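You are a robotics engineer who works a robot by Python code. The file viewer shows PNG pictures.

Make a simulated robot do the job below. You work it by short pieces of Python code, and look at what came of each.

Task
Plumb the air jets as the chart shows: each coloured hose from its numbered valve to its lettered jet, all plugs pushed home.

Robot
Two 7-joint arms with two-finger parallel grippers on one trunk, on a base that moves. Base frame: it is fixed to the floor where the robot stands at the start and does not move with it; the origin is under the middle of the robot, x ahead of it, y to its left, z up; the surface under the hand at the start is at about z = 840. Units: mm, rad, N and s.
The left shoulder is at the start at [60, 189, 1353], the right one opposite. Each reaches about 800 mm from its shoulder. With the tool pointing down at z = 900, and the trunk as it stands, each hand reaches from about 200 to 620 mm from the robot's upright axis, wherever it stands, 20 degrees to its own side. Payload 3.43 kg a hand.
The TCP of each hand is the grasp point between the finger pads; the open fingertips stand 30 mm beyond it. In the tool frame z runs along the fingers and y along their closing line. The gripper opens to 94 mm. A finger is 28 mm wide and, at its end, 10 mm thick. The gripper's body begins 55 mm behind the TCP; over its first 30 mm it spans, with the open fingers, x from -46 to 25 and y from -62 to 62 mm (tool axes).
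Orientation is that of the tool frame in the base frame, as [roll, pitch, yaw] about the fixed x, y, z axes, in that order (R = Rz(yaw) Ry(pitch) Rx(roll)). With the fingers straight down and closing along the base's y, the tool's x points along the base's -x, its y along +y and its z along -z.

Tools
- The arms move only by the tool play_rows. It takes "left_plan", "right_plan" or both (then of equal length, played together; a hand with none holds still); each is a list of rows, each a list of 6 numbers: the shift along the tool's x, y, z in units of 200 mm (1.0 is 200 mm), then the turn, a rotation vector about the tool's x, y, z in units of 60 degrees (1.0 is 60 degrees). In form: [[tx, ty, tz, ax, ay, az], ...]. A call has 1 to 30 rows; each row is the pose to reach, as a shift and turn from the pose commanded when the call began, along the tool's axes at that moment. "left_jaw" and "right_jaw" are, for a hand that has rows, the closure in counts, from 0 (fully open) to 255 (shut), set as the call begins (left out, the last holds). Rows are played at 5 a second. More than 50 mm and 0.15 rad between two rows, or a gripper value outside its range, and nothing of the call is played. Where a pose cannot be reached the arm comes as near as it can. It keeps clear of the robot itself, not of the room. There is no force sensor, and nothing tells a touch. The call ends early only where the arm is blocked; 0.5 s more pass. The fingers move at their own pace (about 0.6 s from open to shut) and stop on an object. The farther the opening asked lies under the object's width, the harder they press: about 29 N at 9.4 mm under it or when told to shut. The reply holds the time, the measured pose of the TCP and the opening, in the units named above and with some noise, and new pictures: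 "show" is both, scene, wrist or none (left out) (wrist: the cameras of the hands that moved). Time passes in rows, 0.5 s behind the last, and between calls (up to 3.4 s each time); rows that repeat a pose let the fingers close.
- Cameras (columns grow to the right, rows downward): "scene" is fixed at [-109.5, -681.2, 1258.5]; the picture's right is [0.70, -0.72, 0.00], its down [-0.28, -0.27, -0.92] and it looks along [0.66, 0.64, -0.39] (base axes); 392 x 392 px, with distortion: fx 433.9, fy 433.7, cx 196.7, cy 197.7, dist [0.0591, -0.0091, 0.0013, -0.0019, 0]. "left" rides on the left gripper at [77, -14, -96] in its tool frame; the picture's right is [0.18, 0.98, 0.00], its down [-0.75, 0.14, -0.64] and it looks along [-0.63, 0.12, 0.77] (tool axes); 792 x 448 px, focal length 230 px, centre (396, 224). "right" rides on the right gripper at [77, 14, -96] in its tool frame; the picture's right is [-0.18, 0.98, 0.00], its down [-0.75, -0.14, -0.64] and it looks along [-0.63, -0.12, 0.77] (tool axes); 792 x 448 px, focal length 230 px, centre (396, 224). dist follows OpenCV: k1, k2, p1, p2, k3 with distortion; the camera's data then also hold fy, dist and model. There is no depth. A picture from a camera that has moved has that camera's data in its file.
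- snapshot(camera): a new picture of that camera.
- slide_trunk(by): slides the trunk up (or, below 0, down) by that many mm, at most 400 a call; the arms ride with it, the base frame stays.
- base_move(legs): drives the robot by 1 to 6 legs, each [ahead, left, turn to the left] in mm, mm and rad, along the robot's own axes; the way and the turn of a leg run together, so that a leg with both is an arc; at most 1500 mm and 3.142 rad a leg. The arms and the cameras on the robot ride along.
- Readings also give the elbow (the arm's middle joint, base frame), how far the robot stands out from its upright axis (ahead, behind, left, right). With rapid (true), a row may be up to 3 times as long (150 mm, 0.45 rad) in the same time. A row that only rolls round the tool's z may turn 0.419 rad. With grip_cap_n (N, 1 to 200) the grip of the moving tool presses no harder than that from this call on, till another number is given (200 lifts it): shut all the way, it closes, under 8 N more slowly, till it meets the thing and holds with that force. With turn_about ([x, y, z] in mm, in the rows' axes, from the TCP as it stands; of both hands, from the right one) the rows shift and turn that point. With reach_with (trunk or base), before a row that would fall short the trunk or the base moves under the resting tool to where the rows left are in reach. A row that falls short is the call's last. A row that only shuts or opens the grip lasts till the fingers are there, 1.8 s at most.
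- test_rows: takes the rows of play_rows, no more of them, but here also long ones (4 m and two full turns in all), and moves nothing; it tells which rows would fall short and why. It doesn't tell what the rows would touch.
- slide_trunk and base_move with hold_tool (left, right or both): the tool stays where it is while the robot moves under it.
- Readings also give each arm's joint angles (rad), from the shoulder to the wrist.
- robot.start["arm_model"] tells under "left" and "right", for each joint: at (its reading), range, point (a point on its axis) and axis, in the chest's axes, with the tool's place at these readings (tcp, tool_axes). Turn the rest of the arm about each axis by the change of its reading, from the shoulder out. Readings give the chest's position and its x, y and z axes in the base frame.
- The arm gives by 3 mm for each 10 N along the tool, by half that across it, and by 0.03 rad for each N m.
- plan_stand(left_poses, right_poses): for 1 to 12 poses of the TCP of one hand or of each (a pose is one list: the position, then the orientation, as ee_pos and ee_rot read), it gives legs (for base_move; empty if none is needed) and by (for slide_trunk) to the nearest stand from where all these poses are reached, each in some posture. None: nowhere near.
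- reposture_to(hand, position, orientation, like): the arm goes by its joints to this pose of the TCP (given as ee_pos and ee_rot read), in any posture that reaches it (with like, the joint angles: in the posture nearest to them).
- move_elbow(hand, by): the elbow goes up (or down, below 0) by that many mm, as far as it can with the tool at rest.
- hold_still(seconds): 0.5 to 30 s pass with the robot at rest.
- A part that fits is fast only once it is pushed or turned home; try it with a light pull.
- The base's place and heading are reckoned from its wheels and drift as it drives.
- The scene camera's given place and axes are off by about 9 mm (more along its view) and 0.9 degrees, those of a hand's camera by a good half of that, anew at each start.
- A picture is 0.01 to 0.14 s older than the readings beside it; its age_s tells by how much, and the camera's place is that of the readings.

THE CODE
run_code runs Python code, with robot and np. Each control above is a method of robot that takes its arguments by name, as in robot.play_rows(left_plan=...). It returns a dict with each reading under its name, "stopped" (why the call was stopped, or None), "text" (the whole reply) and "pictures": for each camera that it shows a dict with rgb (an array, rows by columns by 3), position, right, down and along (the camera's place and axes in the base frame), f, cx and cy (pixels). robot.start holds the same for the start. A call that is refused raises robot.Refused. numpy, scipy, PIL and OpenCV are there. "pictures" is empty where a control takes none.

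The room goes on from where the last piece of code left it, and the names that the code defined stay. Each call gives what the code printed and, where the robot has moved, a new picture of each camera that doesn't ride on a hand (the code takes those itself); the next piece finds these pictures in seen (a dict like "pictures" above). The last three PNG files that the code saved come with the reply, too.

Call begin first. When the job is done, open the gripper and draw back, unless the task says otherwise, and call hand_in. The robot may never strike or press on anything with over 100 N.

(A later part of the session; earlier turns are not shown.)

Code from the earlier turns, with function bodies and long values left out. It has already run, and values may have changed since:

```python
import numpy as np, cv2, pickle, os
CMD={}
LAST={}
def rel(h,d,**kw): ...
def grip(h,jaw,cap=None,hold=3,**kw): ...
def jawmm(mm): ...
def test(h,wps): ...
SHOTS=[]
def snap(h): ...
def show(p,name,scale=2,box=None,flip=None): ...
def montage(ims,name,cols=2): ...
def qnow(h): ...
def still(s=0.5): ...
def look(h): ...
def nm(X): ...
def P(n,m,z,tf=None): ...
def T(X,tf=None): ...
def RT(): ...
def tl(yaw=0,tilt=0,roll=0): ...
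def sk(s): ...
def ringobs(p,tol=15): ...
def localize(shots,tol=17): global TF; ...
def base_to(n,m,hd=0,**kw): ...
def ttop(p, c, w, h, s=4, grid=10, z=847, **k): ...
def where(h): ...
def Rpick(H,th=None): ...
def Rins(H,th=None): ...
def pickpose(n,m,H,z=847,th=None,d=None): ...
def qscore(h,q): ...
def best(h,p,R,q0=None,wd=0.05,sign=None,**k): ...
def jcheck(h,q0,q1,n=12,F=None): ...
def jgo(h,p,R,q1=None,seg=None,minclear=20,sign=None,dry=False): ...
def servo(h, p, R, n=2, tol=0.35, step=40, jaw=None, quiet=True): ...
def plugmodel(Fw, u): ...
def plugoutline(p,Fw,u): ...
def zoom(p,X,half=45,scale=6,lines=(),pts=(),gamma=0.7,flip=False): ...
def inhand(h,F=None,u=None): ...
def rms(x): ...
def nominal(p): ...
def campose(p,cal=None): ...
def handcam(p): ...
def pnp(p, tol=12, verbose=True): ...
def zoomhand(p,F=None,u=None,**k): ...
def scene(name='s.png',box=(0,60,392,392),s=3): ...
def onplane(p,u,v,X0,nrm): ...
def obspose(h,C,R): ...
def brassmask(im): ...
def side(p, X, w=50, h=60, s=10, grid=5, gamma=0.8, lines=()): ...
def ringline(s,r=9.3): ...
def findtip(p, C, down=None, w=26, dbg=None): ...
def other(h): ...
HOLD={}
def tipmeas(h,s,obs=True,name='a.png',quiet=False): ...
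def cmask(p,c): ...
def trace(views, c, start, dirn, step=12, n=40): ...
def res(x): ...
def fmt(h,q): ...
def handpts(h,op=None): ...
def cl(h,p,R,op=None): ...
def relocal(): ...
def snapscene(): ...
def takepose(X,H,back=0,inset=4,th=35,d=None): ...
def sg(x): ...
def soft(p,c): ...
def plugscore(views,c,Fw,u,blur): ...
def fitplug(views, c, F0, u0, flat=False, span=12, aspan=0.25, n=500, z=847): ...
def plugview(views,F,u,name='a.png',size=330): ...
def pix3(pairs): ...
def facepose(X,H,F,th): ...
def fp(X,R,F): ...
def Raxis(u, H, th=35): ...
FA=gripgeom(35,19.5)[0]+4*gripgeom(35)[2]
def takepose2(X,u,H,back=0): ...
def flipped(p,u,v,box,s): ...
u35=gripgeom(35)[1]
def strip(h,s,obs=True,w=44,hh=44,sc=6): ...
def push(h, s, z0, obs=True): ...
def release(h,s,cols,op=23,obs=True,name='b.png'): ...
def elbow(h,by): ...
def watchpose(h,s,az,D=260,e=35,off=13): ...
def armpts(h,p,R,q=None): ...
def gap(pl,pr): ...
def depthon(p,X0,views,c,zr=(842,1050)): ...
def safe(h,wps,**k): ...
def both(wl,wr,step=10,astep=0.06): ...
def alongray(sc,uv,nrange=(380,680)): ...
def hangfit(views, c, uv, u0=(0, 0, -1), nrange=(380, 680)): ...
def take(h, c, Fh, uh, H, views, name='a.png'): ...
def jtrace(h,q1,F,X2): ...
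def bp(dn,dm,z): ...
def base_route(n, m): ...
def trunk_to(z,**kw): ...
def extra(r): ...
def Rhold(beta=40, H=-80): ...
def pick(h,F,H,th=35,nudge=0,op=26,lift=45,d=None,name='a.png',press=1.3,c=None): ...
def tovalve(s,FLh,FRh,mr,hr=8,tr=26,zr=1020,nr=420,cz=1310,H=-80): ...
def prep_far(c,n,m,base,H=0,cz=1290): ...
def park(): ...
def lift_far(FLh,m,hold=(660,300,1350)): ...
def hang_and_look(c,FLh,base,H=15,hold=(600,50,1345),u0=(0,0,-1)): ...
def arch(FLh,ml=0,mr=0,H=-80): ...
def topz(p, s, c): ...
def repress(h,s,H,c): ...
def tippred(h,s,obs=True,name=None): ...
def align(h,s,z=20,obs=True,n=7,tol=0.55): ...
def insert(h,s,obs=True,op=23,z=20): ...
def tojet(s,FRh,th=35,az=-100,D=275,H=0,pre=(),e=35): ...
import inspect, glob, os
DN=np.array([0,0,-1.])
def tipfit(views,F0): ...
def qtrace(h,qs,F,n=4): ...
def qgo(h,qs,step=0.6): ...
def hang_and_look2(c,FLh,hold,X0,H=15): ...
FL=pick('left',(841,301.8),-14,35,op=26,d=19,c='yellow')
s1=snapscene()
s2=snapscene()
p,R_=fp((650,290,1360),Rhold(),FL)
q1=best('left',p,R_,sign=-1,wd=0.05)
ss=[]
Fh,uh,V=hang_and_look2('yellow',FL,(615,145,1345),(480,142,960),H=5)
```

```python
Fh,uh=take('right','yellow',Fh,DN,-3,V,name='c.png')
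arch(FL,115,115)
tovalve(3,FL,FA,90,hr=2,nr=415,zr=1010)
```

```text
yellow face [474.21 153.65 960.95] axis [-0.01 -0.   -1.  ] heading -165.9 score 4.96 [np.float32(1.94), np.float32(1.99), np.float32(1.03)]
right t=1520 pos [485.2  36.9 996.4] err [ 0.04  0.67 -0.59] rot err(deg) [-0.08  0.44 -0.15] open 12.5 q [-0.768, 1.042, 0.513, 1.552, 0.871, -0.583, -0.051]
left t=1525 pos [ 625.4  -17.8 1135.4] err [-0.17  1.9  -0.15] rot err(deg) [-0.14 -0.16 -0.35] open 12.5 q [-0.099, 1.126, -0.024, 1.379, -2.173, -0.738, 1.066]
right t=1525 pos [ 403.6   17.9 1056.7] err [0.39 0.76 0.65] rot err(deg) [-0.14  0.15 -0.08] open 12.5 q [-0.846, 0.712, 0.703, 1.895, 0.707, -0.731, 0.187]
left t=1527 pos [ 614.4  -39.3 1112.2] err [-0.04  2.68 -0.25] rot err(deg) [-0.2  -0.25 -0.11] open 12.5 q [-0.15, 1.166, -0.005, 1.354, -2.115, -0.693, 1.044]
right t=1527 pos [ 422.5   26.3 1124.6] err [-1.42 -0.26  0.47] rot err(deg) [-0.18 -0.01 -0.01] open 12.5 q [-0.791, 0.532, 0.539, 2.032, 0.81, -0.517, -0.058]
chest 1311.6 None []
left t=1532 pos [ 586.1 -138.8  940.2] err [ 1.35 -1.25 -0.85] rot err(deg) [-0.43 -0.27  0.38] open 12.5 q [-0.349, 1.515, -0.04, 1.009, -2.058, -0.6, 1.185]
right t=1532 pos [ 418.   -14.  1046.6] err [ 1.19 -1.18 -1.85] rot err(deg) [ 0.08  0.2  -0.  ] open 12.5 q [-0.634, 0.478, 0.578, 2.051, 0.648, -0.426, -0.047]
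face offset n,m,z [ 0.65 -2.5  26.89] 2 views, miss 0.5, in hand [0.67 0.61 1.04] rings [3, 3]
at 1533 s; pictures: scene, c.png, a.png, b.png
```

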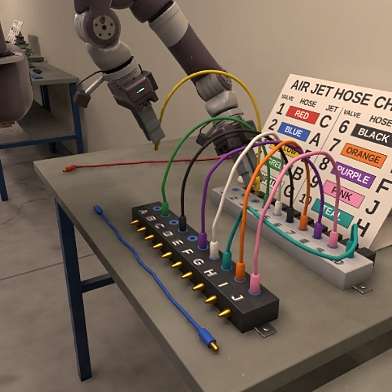

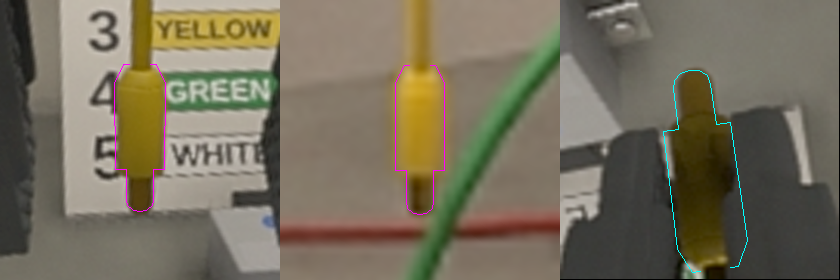

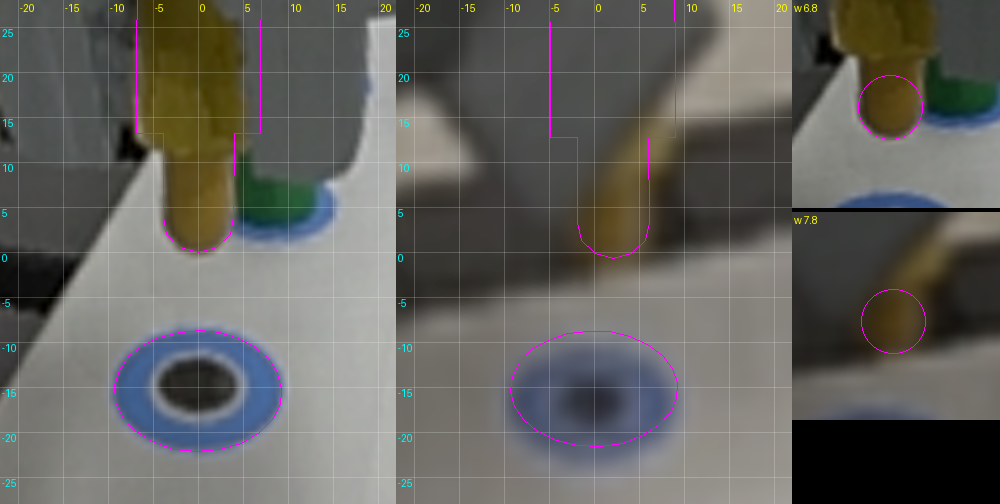

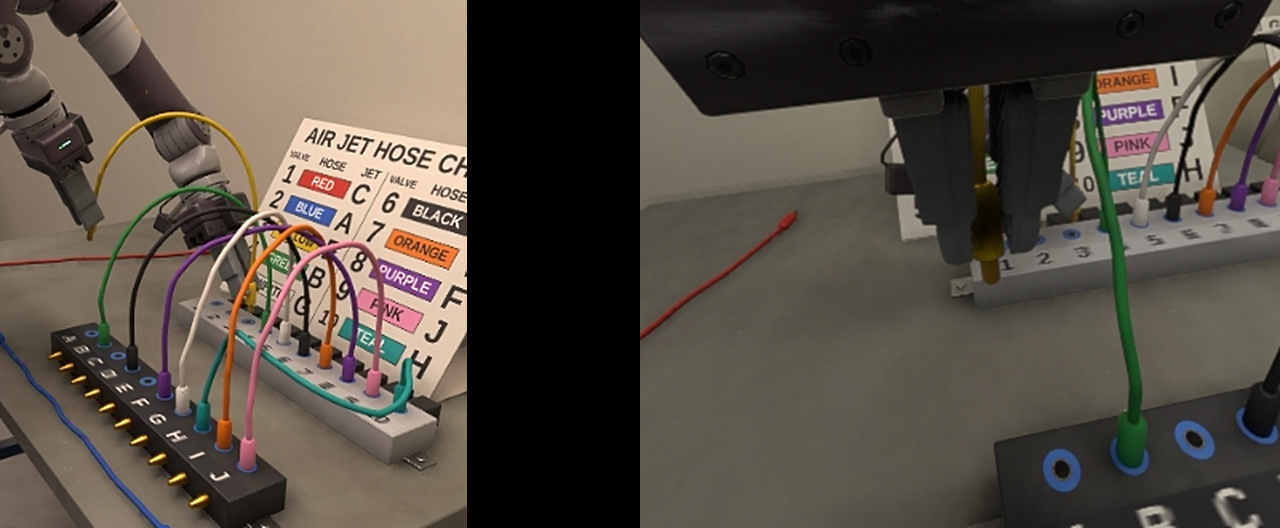

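```python
ok=insert('left',3)
```

```text
align [([0.7, -2.4, 27.0], 3), ([0.2, -1.2, 19.4], 3), ([0.3, -0.4, 19.8], 3)]
push 3 ok aim:face ['12.0:12.8', '9.0:9.3', '6.0:7.1', '2.0:4.4', '-2.0:2.2', '-4.5:1.0', '-6.5:-1.8', '-8.0:-2.2', '-8.0:-2.3', '1.3:-1.0', '-7.2:-2.4', '-1.9:-1.7']
at 1549 s; pictures: scene, a.png, b.png
```

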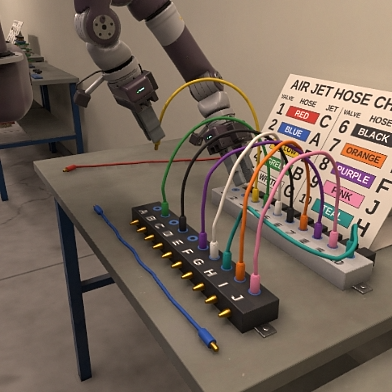

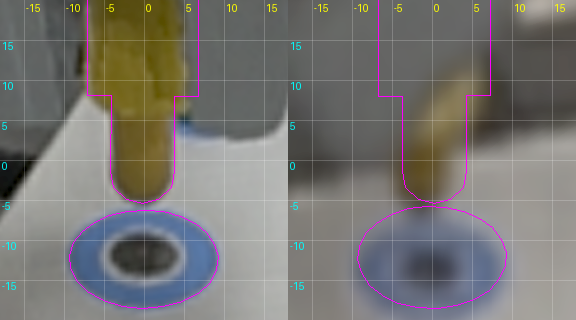

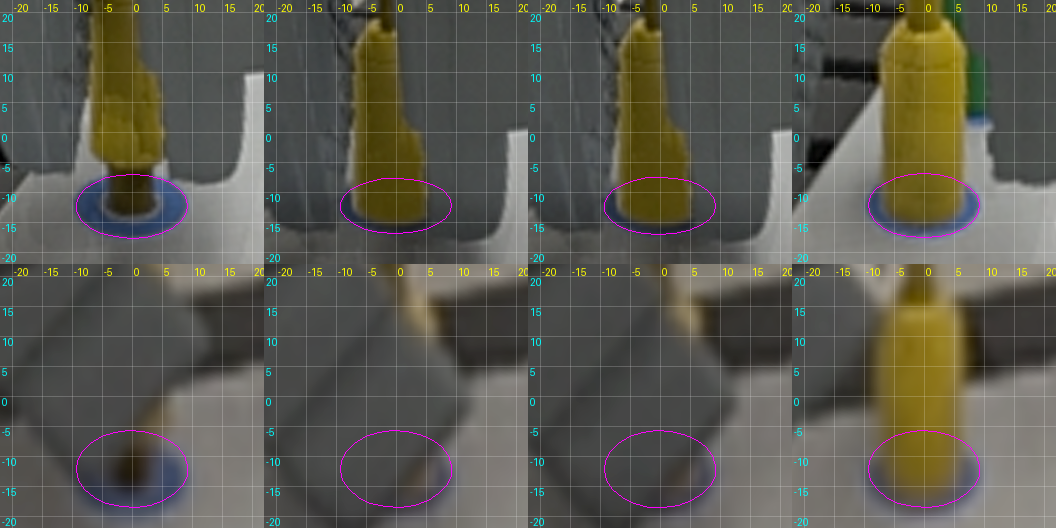

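```python
safe('left',[(CMD['left'][0]+RT()@[10,130,80],None)],step=20,quiet=True); grip('left',255,hold=0,quiet=True)
safe('right',[fp((420,110,1050),Rins(0),FA)],step=15,quiet=True)
base_to(-25,75); relocal(); print(where('right'),where('left'))
safe('right',[fp((365,55,1050),Rins(0),FA),fp((362,-83,1030),Rins(0),FA),fp((383,-83,940),Rins(0),FA)],step=10)
pw=watchpose('left','E',-113,D=362,e=33); print(T(pw[0]),test('left',[pw]))
scene(box=(100,0,392,330),s=2.5)
```

```text
base [-26.84  81.28   0.18] None
TF [5.6168, 5.4826, -0.1472, -0.2633] shift [ 0.51 -0.13 -0.15] n [3, 3] rms 0.42
[ 345.53   75.56 1084.65] [ 544.05  134.78 1014.55]
right t=1561 pos [ 335.7 -170.1  975.3] err [-0.56 -0.48 -0.6 ] rot err(deg) [0.24 0.05 0.02] open 12.5 q [-0.12, 0.63, 0.892, 1.908, 0.091, -0.899, 0.049]
[ 484.67   78.72 1070.55] every row is in reach
at 1561 s; pictures: scene, s.png
```

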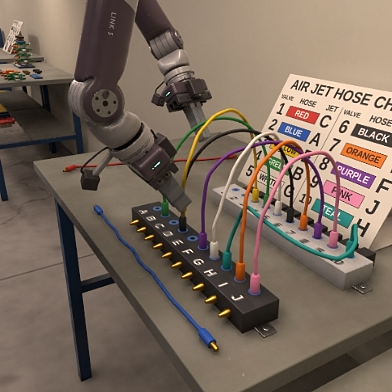

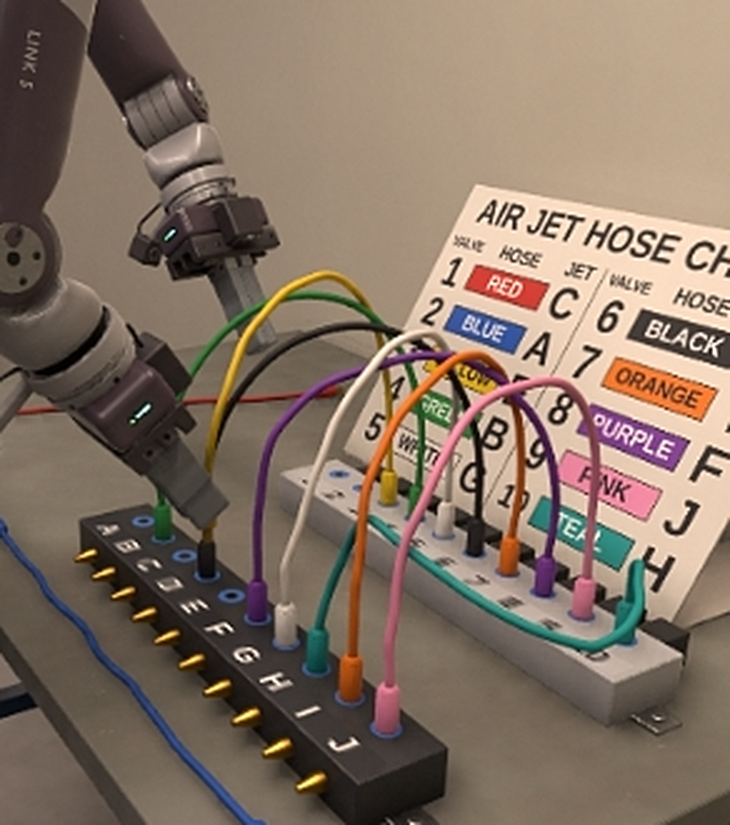

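```python
safe('left',[pw],step=20,quiet=True)
safe('right',[fp((383,-83,914),Rins(0),FA),fp(sk('E')+[0,0,28],Rins(0),FA)],step=6)
HOLD.clear(); HOLD['C']=FA+9.5*u35
off,msg=tipmeas('right','E'); show(SHOTS[-1],'b.png',3.5,(300,40,500,220),flip=1)
```

```text
right t=1565 pos [ 353.7 -174.1  940.5] err [ 0.23  0.06 -0.9 ] rot err(deg) [0.13 0.02 0.07] open 12.5 q [-0.113, 0.764, 0.88, 1.761, 0.089, -0.874, 0.044]
face offset n,m,z [-0.81  0.7  28.43] 2 views, miss 0.3, in hand [ 3.22  0.42 -1.29] rings [3, 1]
at 1565 s; pictures: scene, a.png, b.png
```

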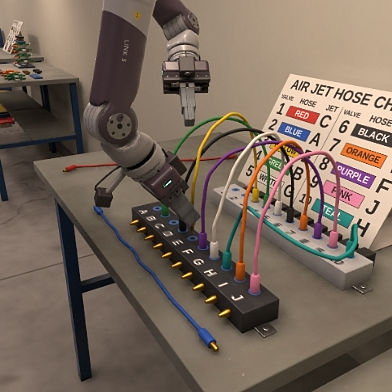

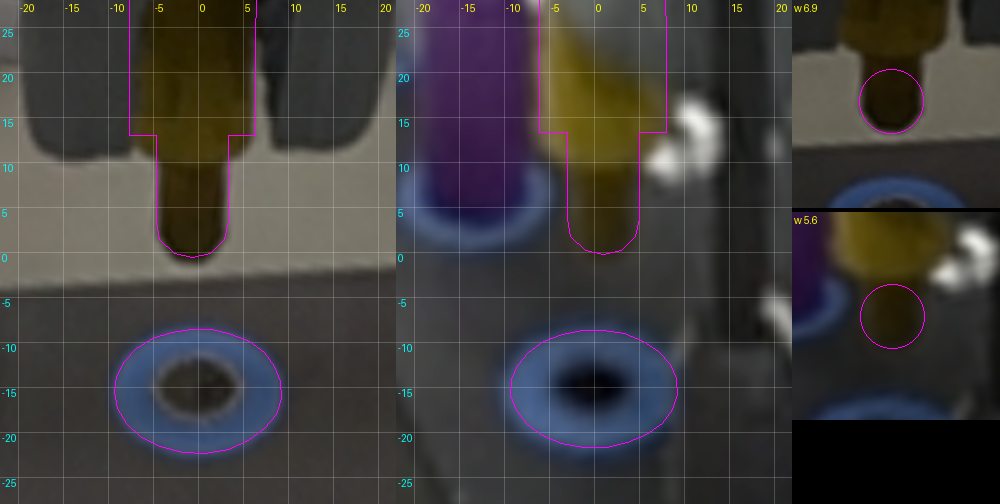

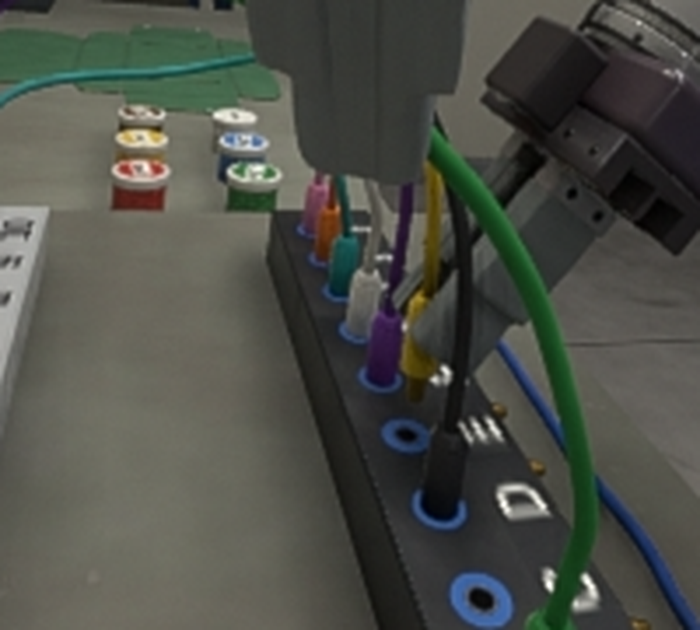

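```python
ok=insert('right','E',op=19); os.remove('a.png')
if ok:
    park()
    a=look('left'); b=snap('right')
    montage([ttop(a,[370,220],330,260,2.6,20),ttop(b,[370,-250],330,260,2.6,20)],'a.png',2)
```

```text
align [([-0.9, 0.7, 28.4], 3), ([0.5, 0.2, 19.5], 3)]
push E ok aim:face ['12.0:11.5', '9.0:9.0', '6.0:6.4', '2.0:3.9', '-2.0:0.9', '-4.5:-1.4', '-6.5:-1.8', '-6.5:-1.8', '1.7:-0.2', '-6.8:-1.7', '-1.5:-0.4']
chest 1371.4 None []
jgo [-0.09  0.29  0.54  2.13  0.19 -0.14 -0.09] -> [ 0.05 -0.07  0.34  2.2   0.    0.67 -0.05] {'table': 279, 'jets': 241, 'valves': 298, 'tubs': 393, 'wall': 505, 'chart': 397}
right t=1585 pos [ 256.2 -187.4 1278.7] err [-0.31 -1.1  -1.15] rot err(deg) [-0.08 -0.16  0.04] open 19.7 q [0.044, -0.038, 0.243, 2.269, 0.002, 0.663, -0.037]
jgo [ 0.07  1.1   0.    1.29 -2.44 -1.26  0.69] -> [ 0.16  0.37  0.39  1.84 -0.1   0.61 -0.61] {'table': 291, 'jets': 268, 'valves': 267, 'tubs': 619, 'wall': 270, 'chart': 206}
left t=1591 pos [ 452.6  236.7 1187.2] err [-0.89 -0.32 -2.65] rot err(deg) [ 0.01 -0.03 -0.27] open 0.0 q [0.173, 0.401, 0.29, 1.915, -0.099, 0.602, -0.621]
at 1593 s; pictures: scene, b.png, a.png
```

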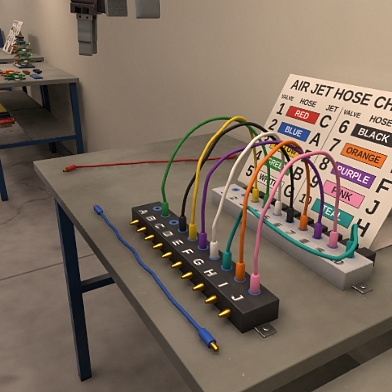

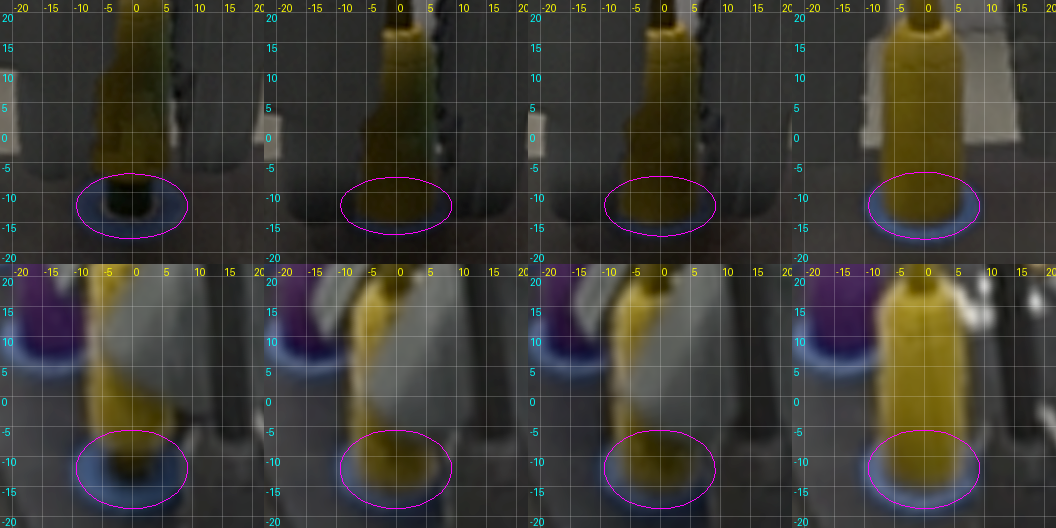

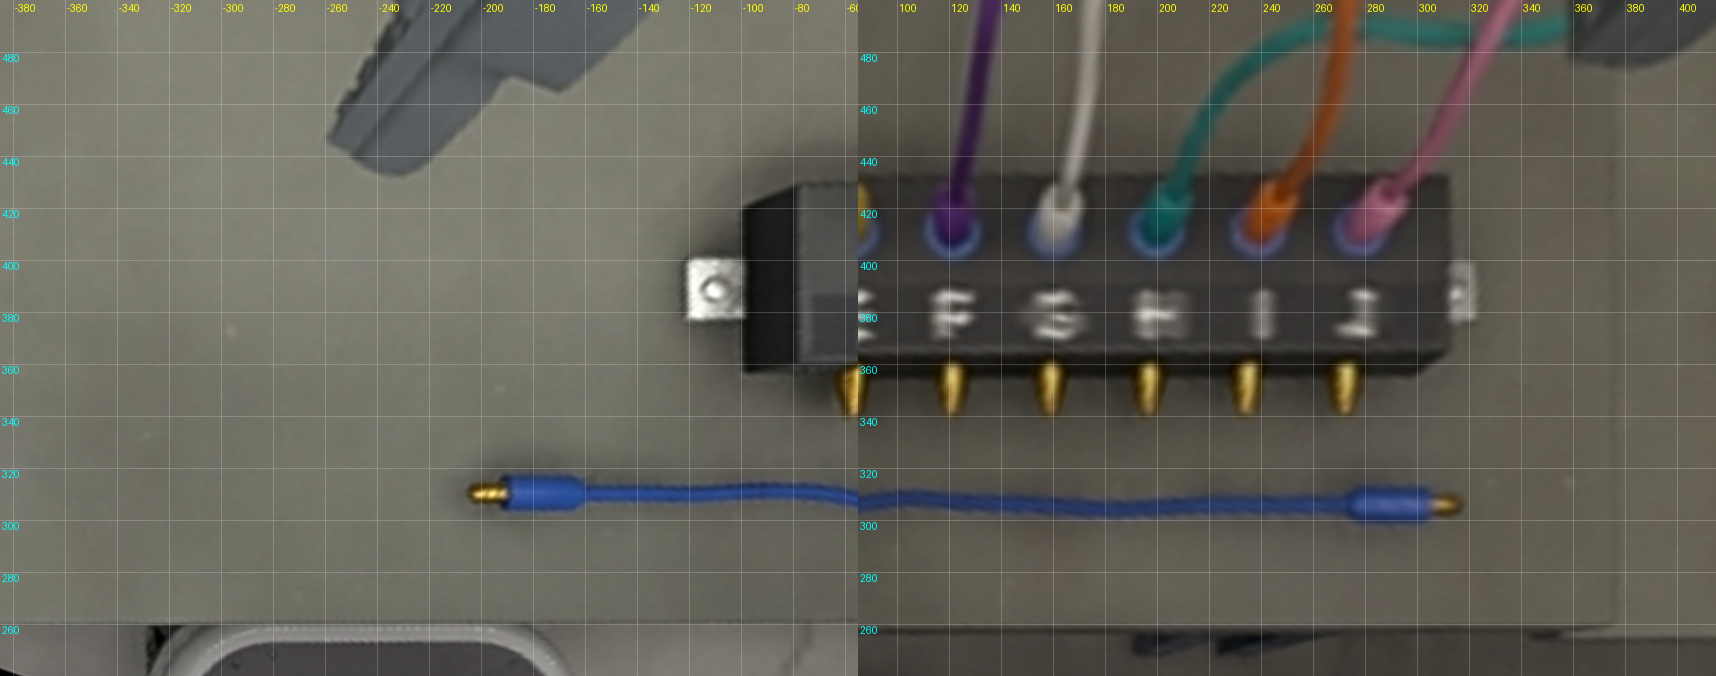

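```python
for H in (82,88):
    p,R_=pickpose(310,191,H,d=19); print(H,cl('right',p,R_,28))
    for b_ in ((-100,-40),(-130,-60),(-160,-80),(-100,-100),(-130,-130),(-60,-60),(-130,0)):
        for cz in (1250,1310):
            o=[]
            for sg_ in (1,-1):
                q=best('right',p,R_,sign=sg_,cz=cz,base=b_,wd=0)
                if q is not None: o.append((q.round(2).tolist(),round(float(qscore('right',q)),2)))
            if o: print(H,b_,cz,o)
```

```text
82 {'table': 1, 'jets': -15}
82 (-100, -40) 1250 [([-0.59, 0.98, 1.27, 0.41, 1.93, 0.71, 0.55], 0.25), ([-0.59, 0.98, 1.27, 0.41, -1.22, -0.71, -2.59], 0.38)]
82 (-100, -40) 1310 [([-0.59, 1.3, 0.99, 0.44, 2.0, 0.73, 0.46], 0.23), ([-0.59, 1.3, 0.99, 0.44, -1.14, -0.73, -2.68], 0.32)]
82 (-130, -60) 1250 [([-0.59, 1.13, 1.04, 0.43, 1.85, 0.69, 0.65], 0.27), ([-0.59, 1.15, 0.9, 0.62, -1.22, -0.71, -2.59], 0.4)]
82 (-130, -60) 1310 [([-0.59, 1.45, 0.84, 0.32, 1.85, 0.69, 0.65], 0.27), ([-0.59, 1.45, 0.71, 0.5, -1.22, -0.71, -2.59], 0.4)]
82 (-160, -80) 1250 [([-0.59, 1.3, 0.76, 0.48, 1.77, 0.67, 0.75], 0.29), ([-0.59, 1.3, 0.76, 0.48, -1.37, -0.67, -2.39], 0.4)]
82 (-160, -80) 1310 [([-0.59, 1.64, 0.46, 0.43, 1.77, 0.67, 0.75], 0.29), ([-0.59, 1.68, 0.28, 0.64, -1.29, -0.69, -2.49], 0.4)]
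82 (-100, -100) 1250 [([-0.71, 1.13, 1.04, 0.43, 1.98, 0.63, 0.62], 0.33), ([-0.71, 1.13, 1.04, 0.43, -1.16, -0.63, -2.53], 0.4)]
82 (-100, -100) 1310 [([-0.71, 1.46, 0.7, 0.5, 2.06, 0.66, 0.52], 0.3), ([-0.71, 1.46, 0.7, 0.5, -1.08, -0.66, -2.63], 0.38)]
82 (-130, -130) 1250 [([-0.72, 1.34, 0.66, 0.53, 1.9, 0.6, 0.72], 0.36), ([-0.72, 1.34, 0.66, 0.53, -1.24, -0.6, -2.42], 0.4)]
82 (-130, -130) 1310 [([-0.72, 1.7, 0.34, 0.5, 1.9, 0.6, 0.72], 0.36), ([-0.72, 1.7, 0.34, 0.5, -1.24, -0.6, -2.42], 0.4)]
82 (-60, -60) 1250 [([-0.7, 0.92, 1.32, 0.49, 2.12, 0.69, 0.43], 0.27), ([-0.7, 0.92, 1.32, 0.49, -1.02, -0.69, -2.71], 0.29)]
82 (-60, -60) 1310 [([-0.7, 1.23, 1.18, 0.32, 2.12, 0.69, 0.43], 0.27), ([-0.7, 1.23, 1.18, 0.32, -1.02, -0.69, -2.71], 0.28)]
82 (-130, 0) 1250 [([-0.47, 1.01, 1.33, 0.26, 1.73, 0.75, 0.67], 0.21), ([-0.47, 1.01, 1.22, 0.44, -1.35, -0.76, -2.57], 0.4)]
82 (-130, 0) 1310 [([-0.47, 1.32, 1.05, 0.29, 1.8, 0.76, 0.58], 0.2), ([-0.47, 1.33, 0.93, 0.47, -1.28, -0.78, -2.66], 0.34)]
88 {'table': 1, 'jets': -15}
88 (-100, -40) 1250 [([-0.56, 1.05, 1.23, 0.32, 1.72, 0.75, 0.67], 0.21), ([-0.56, 1.06, 1.11, 0.5, -1.36, -0.77, -2.56], 0.4)]
88 (-100, -40) 1310 [([-0.56, 1.36, 0.94, 0.36, 1.78, 0.77, 0.58], 0.19), ([-0.56, 1.38, 0.8, 0.55, -1.29, -0.78, -2.66], 0.34)]
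88 (-130, -60) 1250 [([-0.56, 1.2, 0.98, 0.35, 1.65, 0.75, 0.77], 0.21), ([-0.56, 1.21, 0.85, 0.53, -1.42, -0.75, -2.47], 0.4)]
88 (-130, -60) 1310 [([-0.56, 1.53, 0.74, 0.26, 1.65, 0.75, 0.77], 0.21), ([-0.56, 1.53, 0.63, 0.44, -1.42, -0.75, -2.47], 0.4)]
88 (-160, -80) 1250 [([-0.57, 1.38, 0.66, 0.42, 1.58, 0.74, 0.87], 0.22), ([-0.57, 1.41, 0.51, 0.61, -1.49, -0.74, -2.37], 0.4)]
88 (-160, -80) 1310 [([-0.57, 1.77, 0.28, 0.42, 1.58, 0.74, 0.87], 0.22), ([-0.57, 1.83, 0.05, 0.65, -1.49, -0.74, -2.37], 0.4)]
88 (-100, -100) 1250 [([-0.68, 1.19, 1.0, 0.34, 1.75, 0.68, 0.76], 0.28), ([-0.68, 1.21, 0.87, 0.53, -1.31, -0.7, -2.49], 0.4)]
88 (-100, -100) 1310 [([-0.68, 1.52, 0.64, 0.44, 1.83, 0.7, 0.65], 0.26), ([-0.68, 1.52, 0.64, 0.44, -1.31, -0.7, -2.49], 0.4)]
88 (-130, -130) 1250 [([-0.69, 1.42, 0.59, 0.46, 1.67, 0.67, 0.86], 0.29), ([-0.69, 1.42, 0.59, 0.46, -1.47, -0.67, -2.28], 0.4)]
88 (-130, -130) 1310 [([-0.69, 1.83, 0.15, 0.49, 1.67, 0.67, 0.86], 0.29), ([-0.69, 1.83, 0.15, 0.49, -1.47, -0.67, -2.28], 0.4)]
88 (-60, -60) 1250 [([-0.66, 0.97, 1.31, 0.39, 1.89, 0.72, 0.56], 0.24), ([-0.66, 0.97, 1.31, 0.39, -1.26, -0.72, -2.58], 0.35)]
88 (-60, -60) 1310 [([-0.66, 1.29, 1.04, 0.41, 1.96, 0.75, 0.47], 0.21), ([-0.66, 1.29, 1.04, 0.41, -1.19, -0.75, -2.68], 0.33)]
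88 (-130, 0) 1250 [([-0.44, 1.08, 1.27, 0.18, 1.54, 0.82, 0.77], 0.14), ([-0.44, 1.09, 1.03, 0.54, -1.47, -0.82, -2.55], 0.4)]
88 (-130, 0) 1310 [([-0.44, 1.4, 0.97, 0.24, 1.61, 0.82, 0.68], 0.14), ([-0.44, 1.39, 0.86, 0.41, -1.47, -0.82, -2.55], 0.38)]
at 1593 s; pictures: none, as the robot has not moved
```

```python
Rv=tl(-90,0)
print(best('left',P(310,173,872),Rv),test('left',[(P(312,160,1000),Rv),(P(310,173,872),Rv),(P(325,330,872),Rv)]))
safe('left',[(P(330,200,1060),tl(-70,0)),(P(311,160,935),Rv)],jaw=jawmm(30),step=25); a=look('left')
Fp,up=fitplug([a],'blue',(310,191,847),(0,1,0),flat=True,span=6)
montage([ttop(a,[310,180],100,100,4.5,10),show(snapscene(),'a.png',1.6,(0,40,330,320))],'a.png')
```

```text
[-0.34  1.39  0.24  1.71  0.   -0.19 -1.24] every row is in reach
left t=1597 pos [348.5  78.7 935.6] err [ 0.96 -0.31  0.75] rot err(deg) [-0.13  0.19  0.43] open 30.1 q [-0.37, 0.97, 0.628, 1.637, -0.028, -0.094, -1.175]
blue face [309.38 190.93 847.  ] axis [0.01 1.   0.  ] heading 89.3 score 2.24 [np.float32(2.24)]
at 1597 s; pictures: scene, a.png
```

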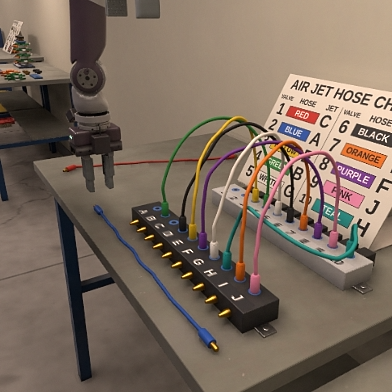

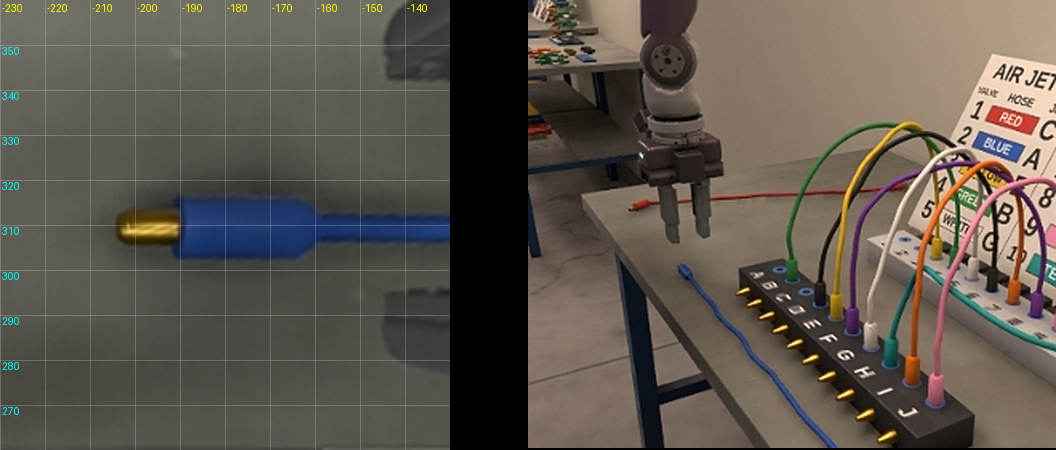

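```python
safe('left',[(P(309.5,177,885),Rv)],step=10,quiet=True); safe('left',[(P(309.5,177,872),Rv)],step=4,quiet=True)
grip('left',255,cap=15,hold=5)
assert 10<LAST['r']['left_opening']<15
safe('left',[(P(311,185,880),Rv),(P(333,325,880),tl(-97,0)),(P(333,325,872.3),tl(-97,0))],step=10)
grip('left',jawmm(30),cap=200,hold=4,quiet=True); rel('left',[0,0,70],step=15,quiet=True); still(2); a=look('left')
montage([ttop(a,[335,320],140,120,4,20),show(snapscene(),'a.png',1.7,(0,60,330,340))],'a.png')
Fp,up=fitplug([a],'blue',(335,339,847),(0.12,1,0),flat=True,span=8)
```

```text
left t=1602 pos [350.6  96.5 873.4] err [0.08 0.68 1.55] rot err(deg) [-0.29  0.04 -0.08] open 12.4 q [-0.316, 1.18, 0.635, 1.463, -0.031, -0.14, -1.234]
left t=1606 pos [411.4 232.5 871.1] err [-0.33 -0.1  -1.05] rot err(deg) [ 0.1 -0.2  0.1] open 12.4 q [0.183, 1.185, 0.63, 1.412, 0.037, -0.091, -1.918]
blue face [334.18 339.26 847.  ] axis [0.12 0.99 0.  ] heading 83.1 score 2.20 [np.float32(2.2)]
at 1612 s; pictures: scene, a.png
```

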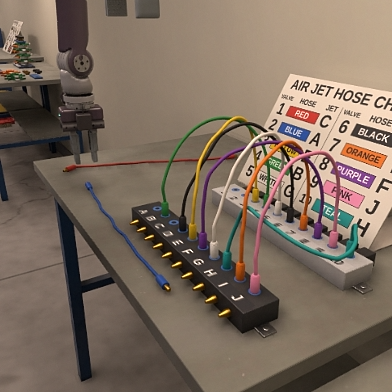

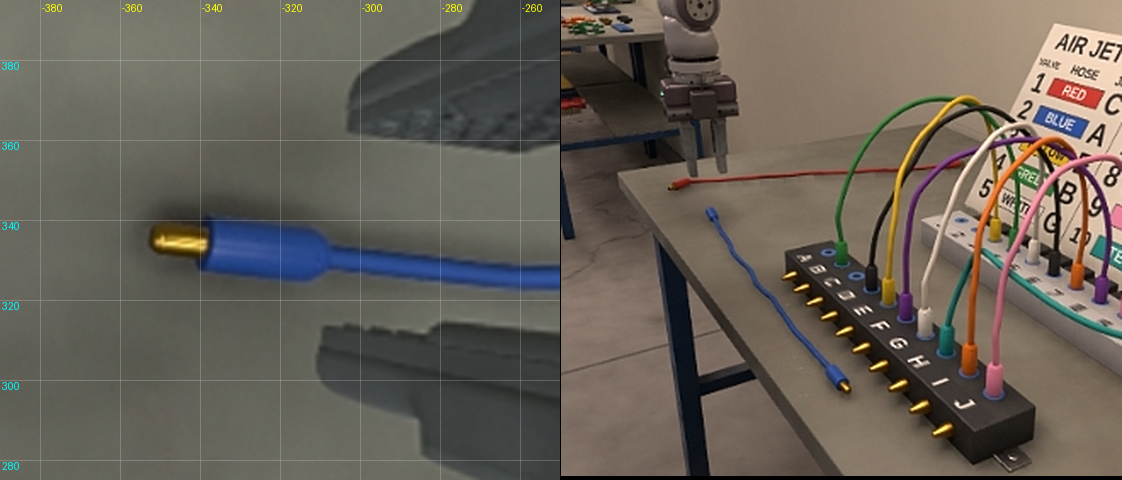

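```python
safe('left',[(P(360,400,1100),tl(-60,0))],step=30,quiet=True); jgo('left',P(400,500,1190),tl(-30,-5),sign=1)
base_to(-110,60); relocal()
p,R_=pickpose(334,339,83,d=19); print(cl('right',p,R_,28))
trunk_to(1290); print(where('right'),where('left'),best('right',p,R_,sign=1))
grip('right',jawmm(32),hold=0,quiet=True)
safe('right',[(bp(370,-40,1230),tl(-30,-5))],quiet=True); safe('right',[(bp(410,120,1130),tl(-70,-15))],quiet=True)
q1=best('right',p+[0,0,55],R_,sign=1); print(jcheck('right',qnow('right'),q1)[1][::2].round())
jgo('right',p+[0,0,55],R_,q1)
a=look('right'); Fp,up=fitplug([a],'blue',(334,339,847),(0.12,1,0),flat=True,span=8)
montage([ttop(a,[334,325],80,80,5,10),show(snapscene(),'a.png',1.4,(0,40,330,326))],'a.png')
```

```text
jgo [ 0.38  0.55  0.47  1.81 -0.01  0.32 -1.43] -> [ 0.52  0.62  0.23  1.54 -0.11  0.79 -0.97] {'table': 231, 'jets': 338, 'valves': 396, 'tubs': 796, 'wall': 431, 'chart': 428}
left t=1614 pos [ 521.3  384.7 1189.5] err [-0.68  0.57 -0.35] rot err(deg) [-0.16 -0.11  0.14] open 29.7 q [0.524, 0.602, 0.26, 1.536, -0.103, 0.789, -0.977]
base [-109.86   53.98    0.59] None
Traceback (most recent call last):
  File "code203", line 2, in <module>
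    base_to(-110,60); relocal()
                      ~~~~~~~^^
ValueError: need at least one array to concatenate
at 1617 s; pictures: scene
```

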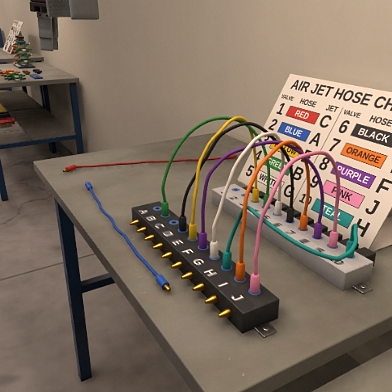

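```python
def relocal():
    a=look('left'); b=snap('right')
    if sum(len(ringobs(s,17)) for s in (a,b))==0: print('relocal: no rings'); return a,b
    localize([a,b]); return a,b
p,R_=pickpose(334,339,83,d=19); print(cl('right',p,R_,28))
trunk_to(1290); print(where('right'),where('left'),best('right',p,R_,sign=1))
grip('right',jawmm(32),hold=0,quiet=True)
safe('right',[(bp(370,-40,1230),tl(-30,-5))],quiet=True); relocal(); safe('right',[(bp(410,120,1130),tl(-70,-15))],quiet=True)
p,R_=pickpose(334,339,83,d=19)
q1=best('right',p+[0,0,55],R_,sign=1); print(jcheck('right',qnow('right'),q1)[1][::2].round())
jgo('right',p+[0,0,55],R_,q1)
a=look('right'); Fp,up=fitplug([a],'blue',(334,339,847),(0.12,1,0),flat=True,span=8)
montage([ttop(a,[334,325],80,80,5,10),show(snapscene(),'a.png',1.4,(0,40,330,326))],'a.png')
```

```text
{'table': 0}
chest 1288.7 None []
[ 207.74 -139.83 1206.85] [ 315.86  479.88 1117.55] [-0.64  1.45  0.64  0.52  1.89  0.67  0.64]
TF [3.5939, 5.5764, -0.0, -0.2633] shift [-2.02  0.09  0.15] n [0, 1] rms 0.0
[[ 302.  173. 1133.]
 [ 309.  215. 1097.]
 [ 315.  250. 1061.]
 [ 321.  278. 1025.]
 [ 326.  297.  990.]
 [ 330.  306.  956.]
 [ 332.  305.  924.]]
jgo [-0.6   0.62  0.2   1.56  0.39  0.73  1.54] -> [-0.64  1.15  0.96  0.42  1.81  0.65  0.75] {'table': 55, 'jets': 86, 'valves': 208, 'tubs': 519, 'wall': 513, 'chart': 322}
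right t=1627 pos [400.2 212.9 923.9] err [-0.76 -0.11 -0.28] rot err(deg) [ 0.08  0.03 -0.11] open 32.4 q [-0.639, 1.093, 0.983, 0.478, 1.836, 0.656, 0.707]
blue face [333.91 339.89 847.  ] axis [0.12 0.99 0.  ] heading 83.3 score 2.13 [np.float32(2.13)]
at 1627 s; pictures: scene, a.png
```

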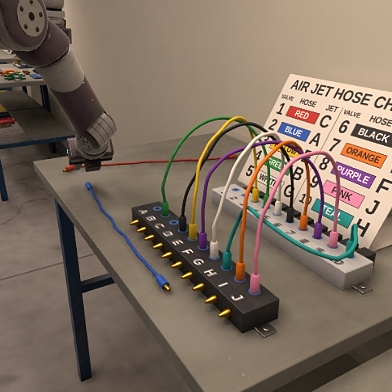

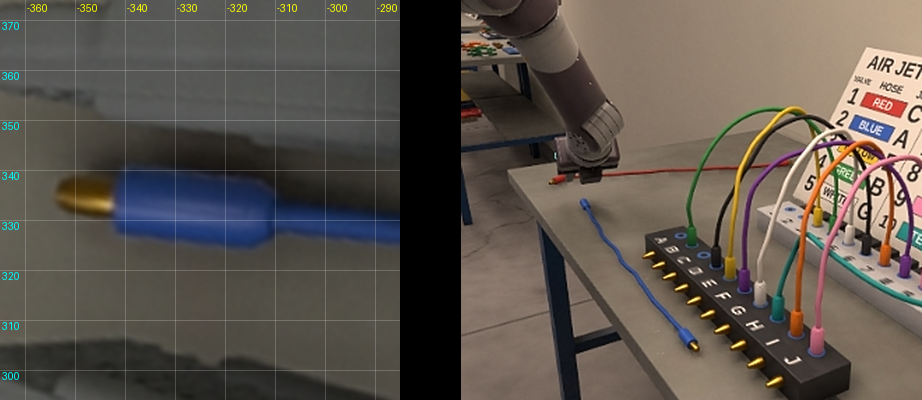

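```python
FR=pick('right',(334,340),83,37,op=28,d=20,c='blue')
safe('right',[(P(330,280,1060),tl(-95,-25))],step=15)
trunk_to(1405); print(where('right'),where('left'),qnow('right'))
scene(box=(0,0,392,340),s=1.8)
```

```text
blue face [335.   339.37 847.  ] axis [0.12 0.99 0.  ] heading 83.3 score 2.13 [np.float32(2.13)]
pick [(28.1, [0.3, 0.1, -0.6]), (12.6, [0.8, 0.0, -0.6]), (12.6, [0.6, 0.1, 43.9])]
right t=1639 pos [ 396.1  190.  1059.1] err [ 1.   -0.03 -0.9 ] rot err(deg) [ 0.23  0.17 -0.07] open 12.6 q [-0.712, 0.829, 0.337, 1.215, 0.635, 0.52, 1.862]
chest 1405.2 None []
[ 330.18  279.71 1182.4 ] [ 318.24  480.73 1239.9 ] [-0.71  0.82  0.35  1.2   0.62  0.52  1.87]
at 1641 s; pictures: scene, a.png, s.png
```

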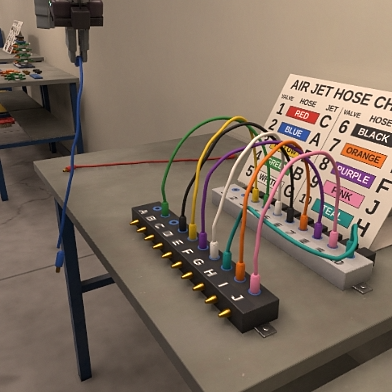

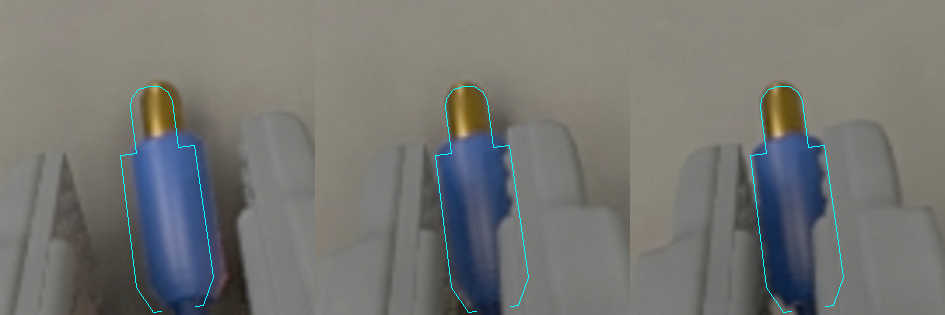

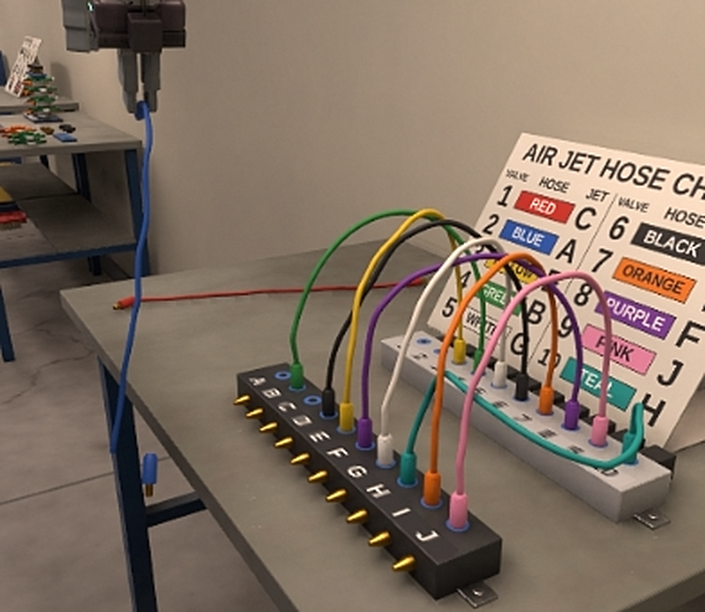

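```python
still(3)
w=[(P(235,280,1190),tl(-95,-22))]; print(test('right',w+[(P(240,270,1325),tl(-92,-10))]))
safe('right',w,step=6,quiet=True); still(2); s1=snapscene()
safe('right',[(P(240,270,1325),tl(-92,-10))],step=8); still(1); s2=snapscene()
montage([show(s,'a.png',1.8,(0,0,280,330)) for s in (s1,s2)],'a.png')
```

```text
every row is in reach
right t=1658 pos [ 306.7  204.5 1324.8] err [ 1.1  0.7 -0.2] rot err(deg) [-0.13  0.07 -0.03] open 12.6 q [-0.902, 0.545, 0.162, 1.41, 0.129, 0.888, 2.442]
at 1659 s; pictures: scene, a.png
```

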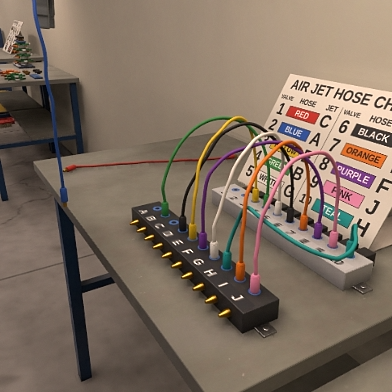

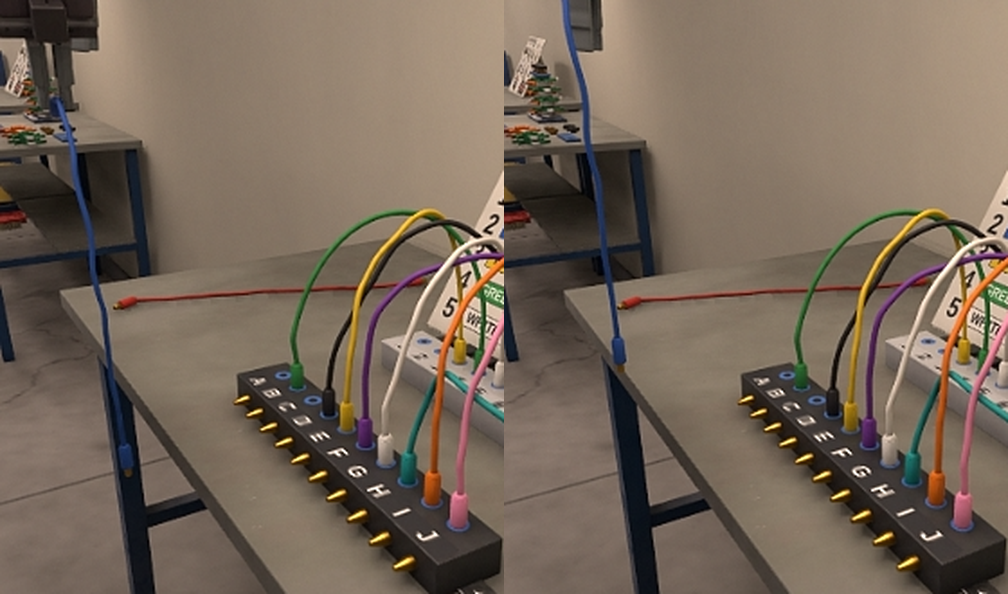

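```python
base_to(25,140); print(where('right'),where('left'))
p,R_=P(440,260,1345),tl(-10,22); q1=best('right',p,R_,sign=1); jtrace('right',q1,FR,np.array([500,0,850.]))
jgo('right',p,R_,q1,seg=6); still(1); relocal()
safe('right',[(P(440,165,1345),tl(-10,22))],step=5,quiet=True)
ss=[]
for i in range(3): still(0.7); ss.append(snapscene())
montage([show(s,'a.png',2,(100,0,300,220)) for s in ss],'a.png',3)
```

```text
base [ 26.85 139.     0.31] None
[ 374.49  355.46 1324.7 ] [ 453.9   566.09 1237.9 ]
[ 374.  365. 1284.] d 581.0 z [ 0.    0.17 -0.99] y [ 1.   -0.04 -0.  ]
[ 388.  346. 1285.] d 567.0 z [ 0.07  0.12 -0.99] y [0.98 0.19 0.09]
[ 401.  328. 1286.] d 554.0 z [ 0.13  0.07 -0.99] y [0.9  0.41 0.15]
[ 415.  310. 1289.] d 544.0 z [ 0.19  0.03 -0.98] y [0.77 0.62 0.17]
[ 428.  293. 1293.] d 536.0 z [ 0.25 -0.01 -0.97] y [0.6  0.79 0.15]
[ 441.  278. 1298.] d 530.0 z [ 0.31 -0.04 -0.95] y [0.39 0.92 0.09]
[ 453.  263. 1304.] d 527.0 z [ 0.37 -0.07 -0.93] y [ 0.17  0.98 -0.  ]
jgo [-0.9   0.55  0.16  1.41  0.13  0.89  2.44] -> [-0.86  0.53 -0.05  1.71 -0.47  0.8   1.34] {'table': 453, 'jets': 459, 'valves': 473, 'tubs': 793, 'wall': 435, 'chart': 425}
right t=1668 pos [ 495.9  142.  1347.7] err [-0.2  -0.08  2.7 ] rot err(deg) [-0.13 -0.07 -0.19] open 12.6 q [-0.852, 0.487, 0.052, 1.703, -0.494, 0.756, 1.377]
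relocal: no rings
at 1679 s; pictures: scene, a.png
```

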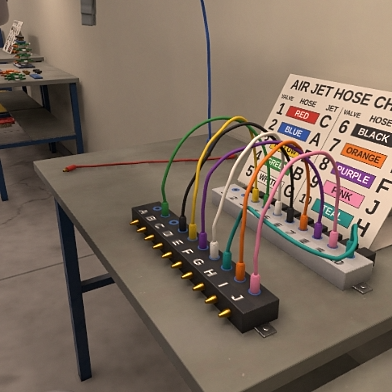

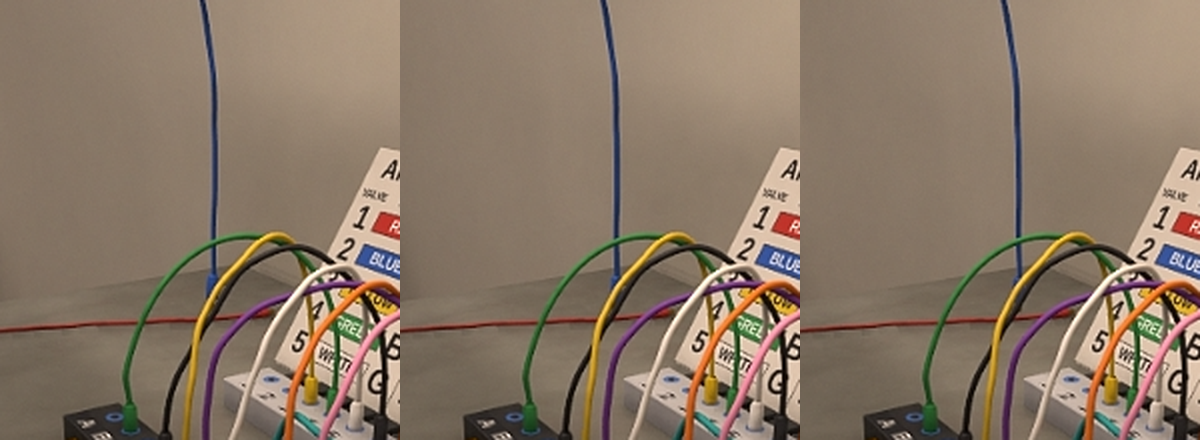

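```python
grip('left',jawmm(70),hold=0,quiet=True); X0=np.array([577,140,958.])
p,R_=takepose2(X0,DN,-58,95); q1=best('left',p,R_,q0=np.array([0,1,.4,1.4,-1.5,-.6,.6]),sign=-1,wd=0.1); jgo('left',p,R_,q1)
still(6); a=look('left'); print(ringobs(a,17)[:,0])
safe('left',[takepose2(X0,DN,-88,80)],step=15,quiet=True); b=look('left'); print(ringobs(b,17)[:,0])
localize([a,b]); a=pnp(a); b=pnp(b)
Fh,uh=fitplug([a,b],'blue',X0,DN,span=22,aspan=0.1,n=3000)
montage(plugview([a,b],Fh,DN,None,300)+[show(v,'a.png',1,(250,60,550,360),flip=1) for v in (a,b)],'a.png',4)
```

```text
jgo [ 0.52  0.68  0.13  1.62 -0.11  0.76 -0.97] -> [ 0.01  1.16  0.58  1.26 -1.23 -0.55  0.23] {'table': 121, 'jets': 153, 'valves': 151, 'tubs': 619, 'wall': 287, 'chart': 183}
left t=1685 pos [564.8  99.  999.2] err [0.58 0.16 5.16] rot err(deg) [ 0.15 -0.13  0.29] open 69.4 q [-0.002, 1.141, 0.552, 1.316, -1.189, -0.548, 0.208]
[0.]
[10.]
TF [6.5171, 9.1169, -0.0057, -0.2718] shift [ 1.37 -0.32 -0.01] n [1, 1] rms 0.09
pnp left rings [0] shift [-0.03 -0.02  0.04] [-0.  0. -0.] rms px 0.00
pnp left rings [10] shift [ 0.11  0.03 -0.02] [ 0.   -0.01  0.01] rms px 0.00
blue face [576.58 136.95 953.3 ] axis [ 0.02  0.04 -1.  ] heading 65.1 score 3.27 [np.float32(1.73), np.float32(1.54)]
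at 1694 s; pictures: scene, a.png
```

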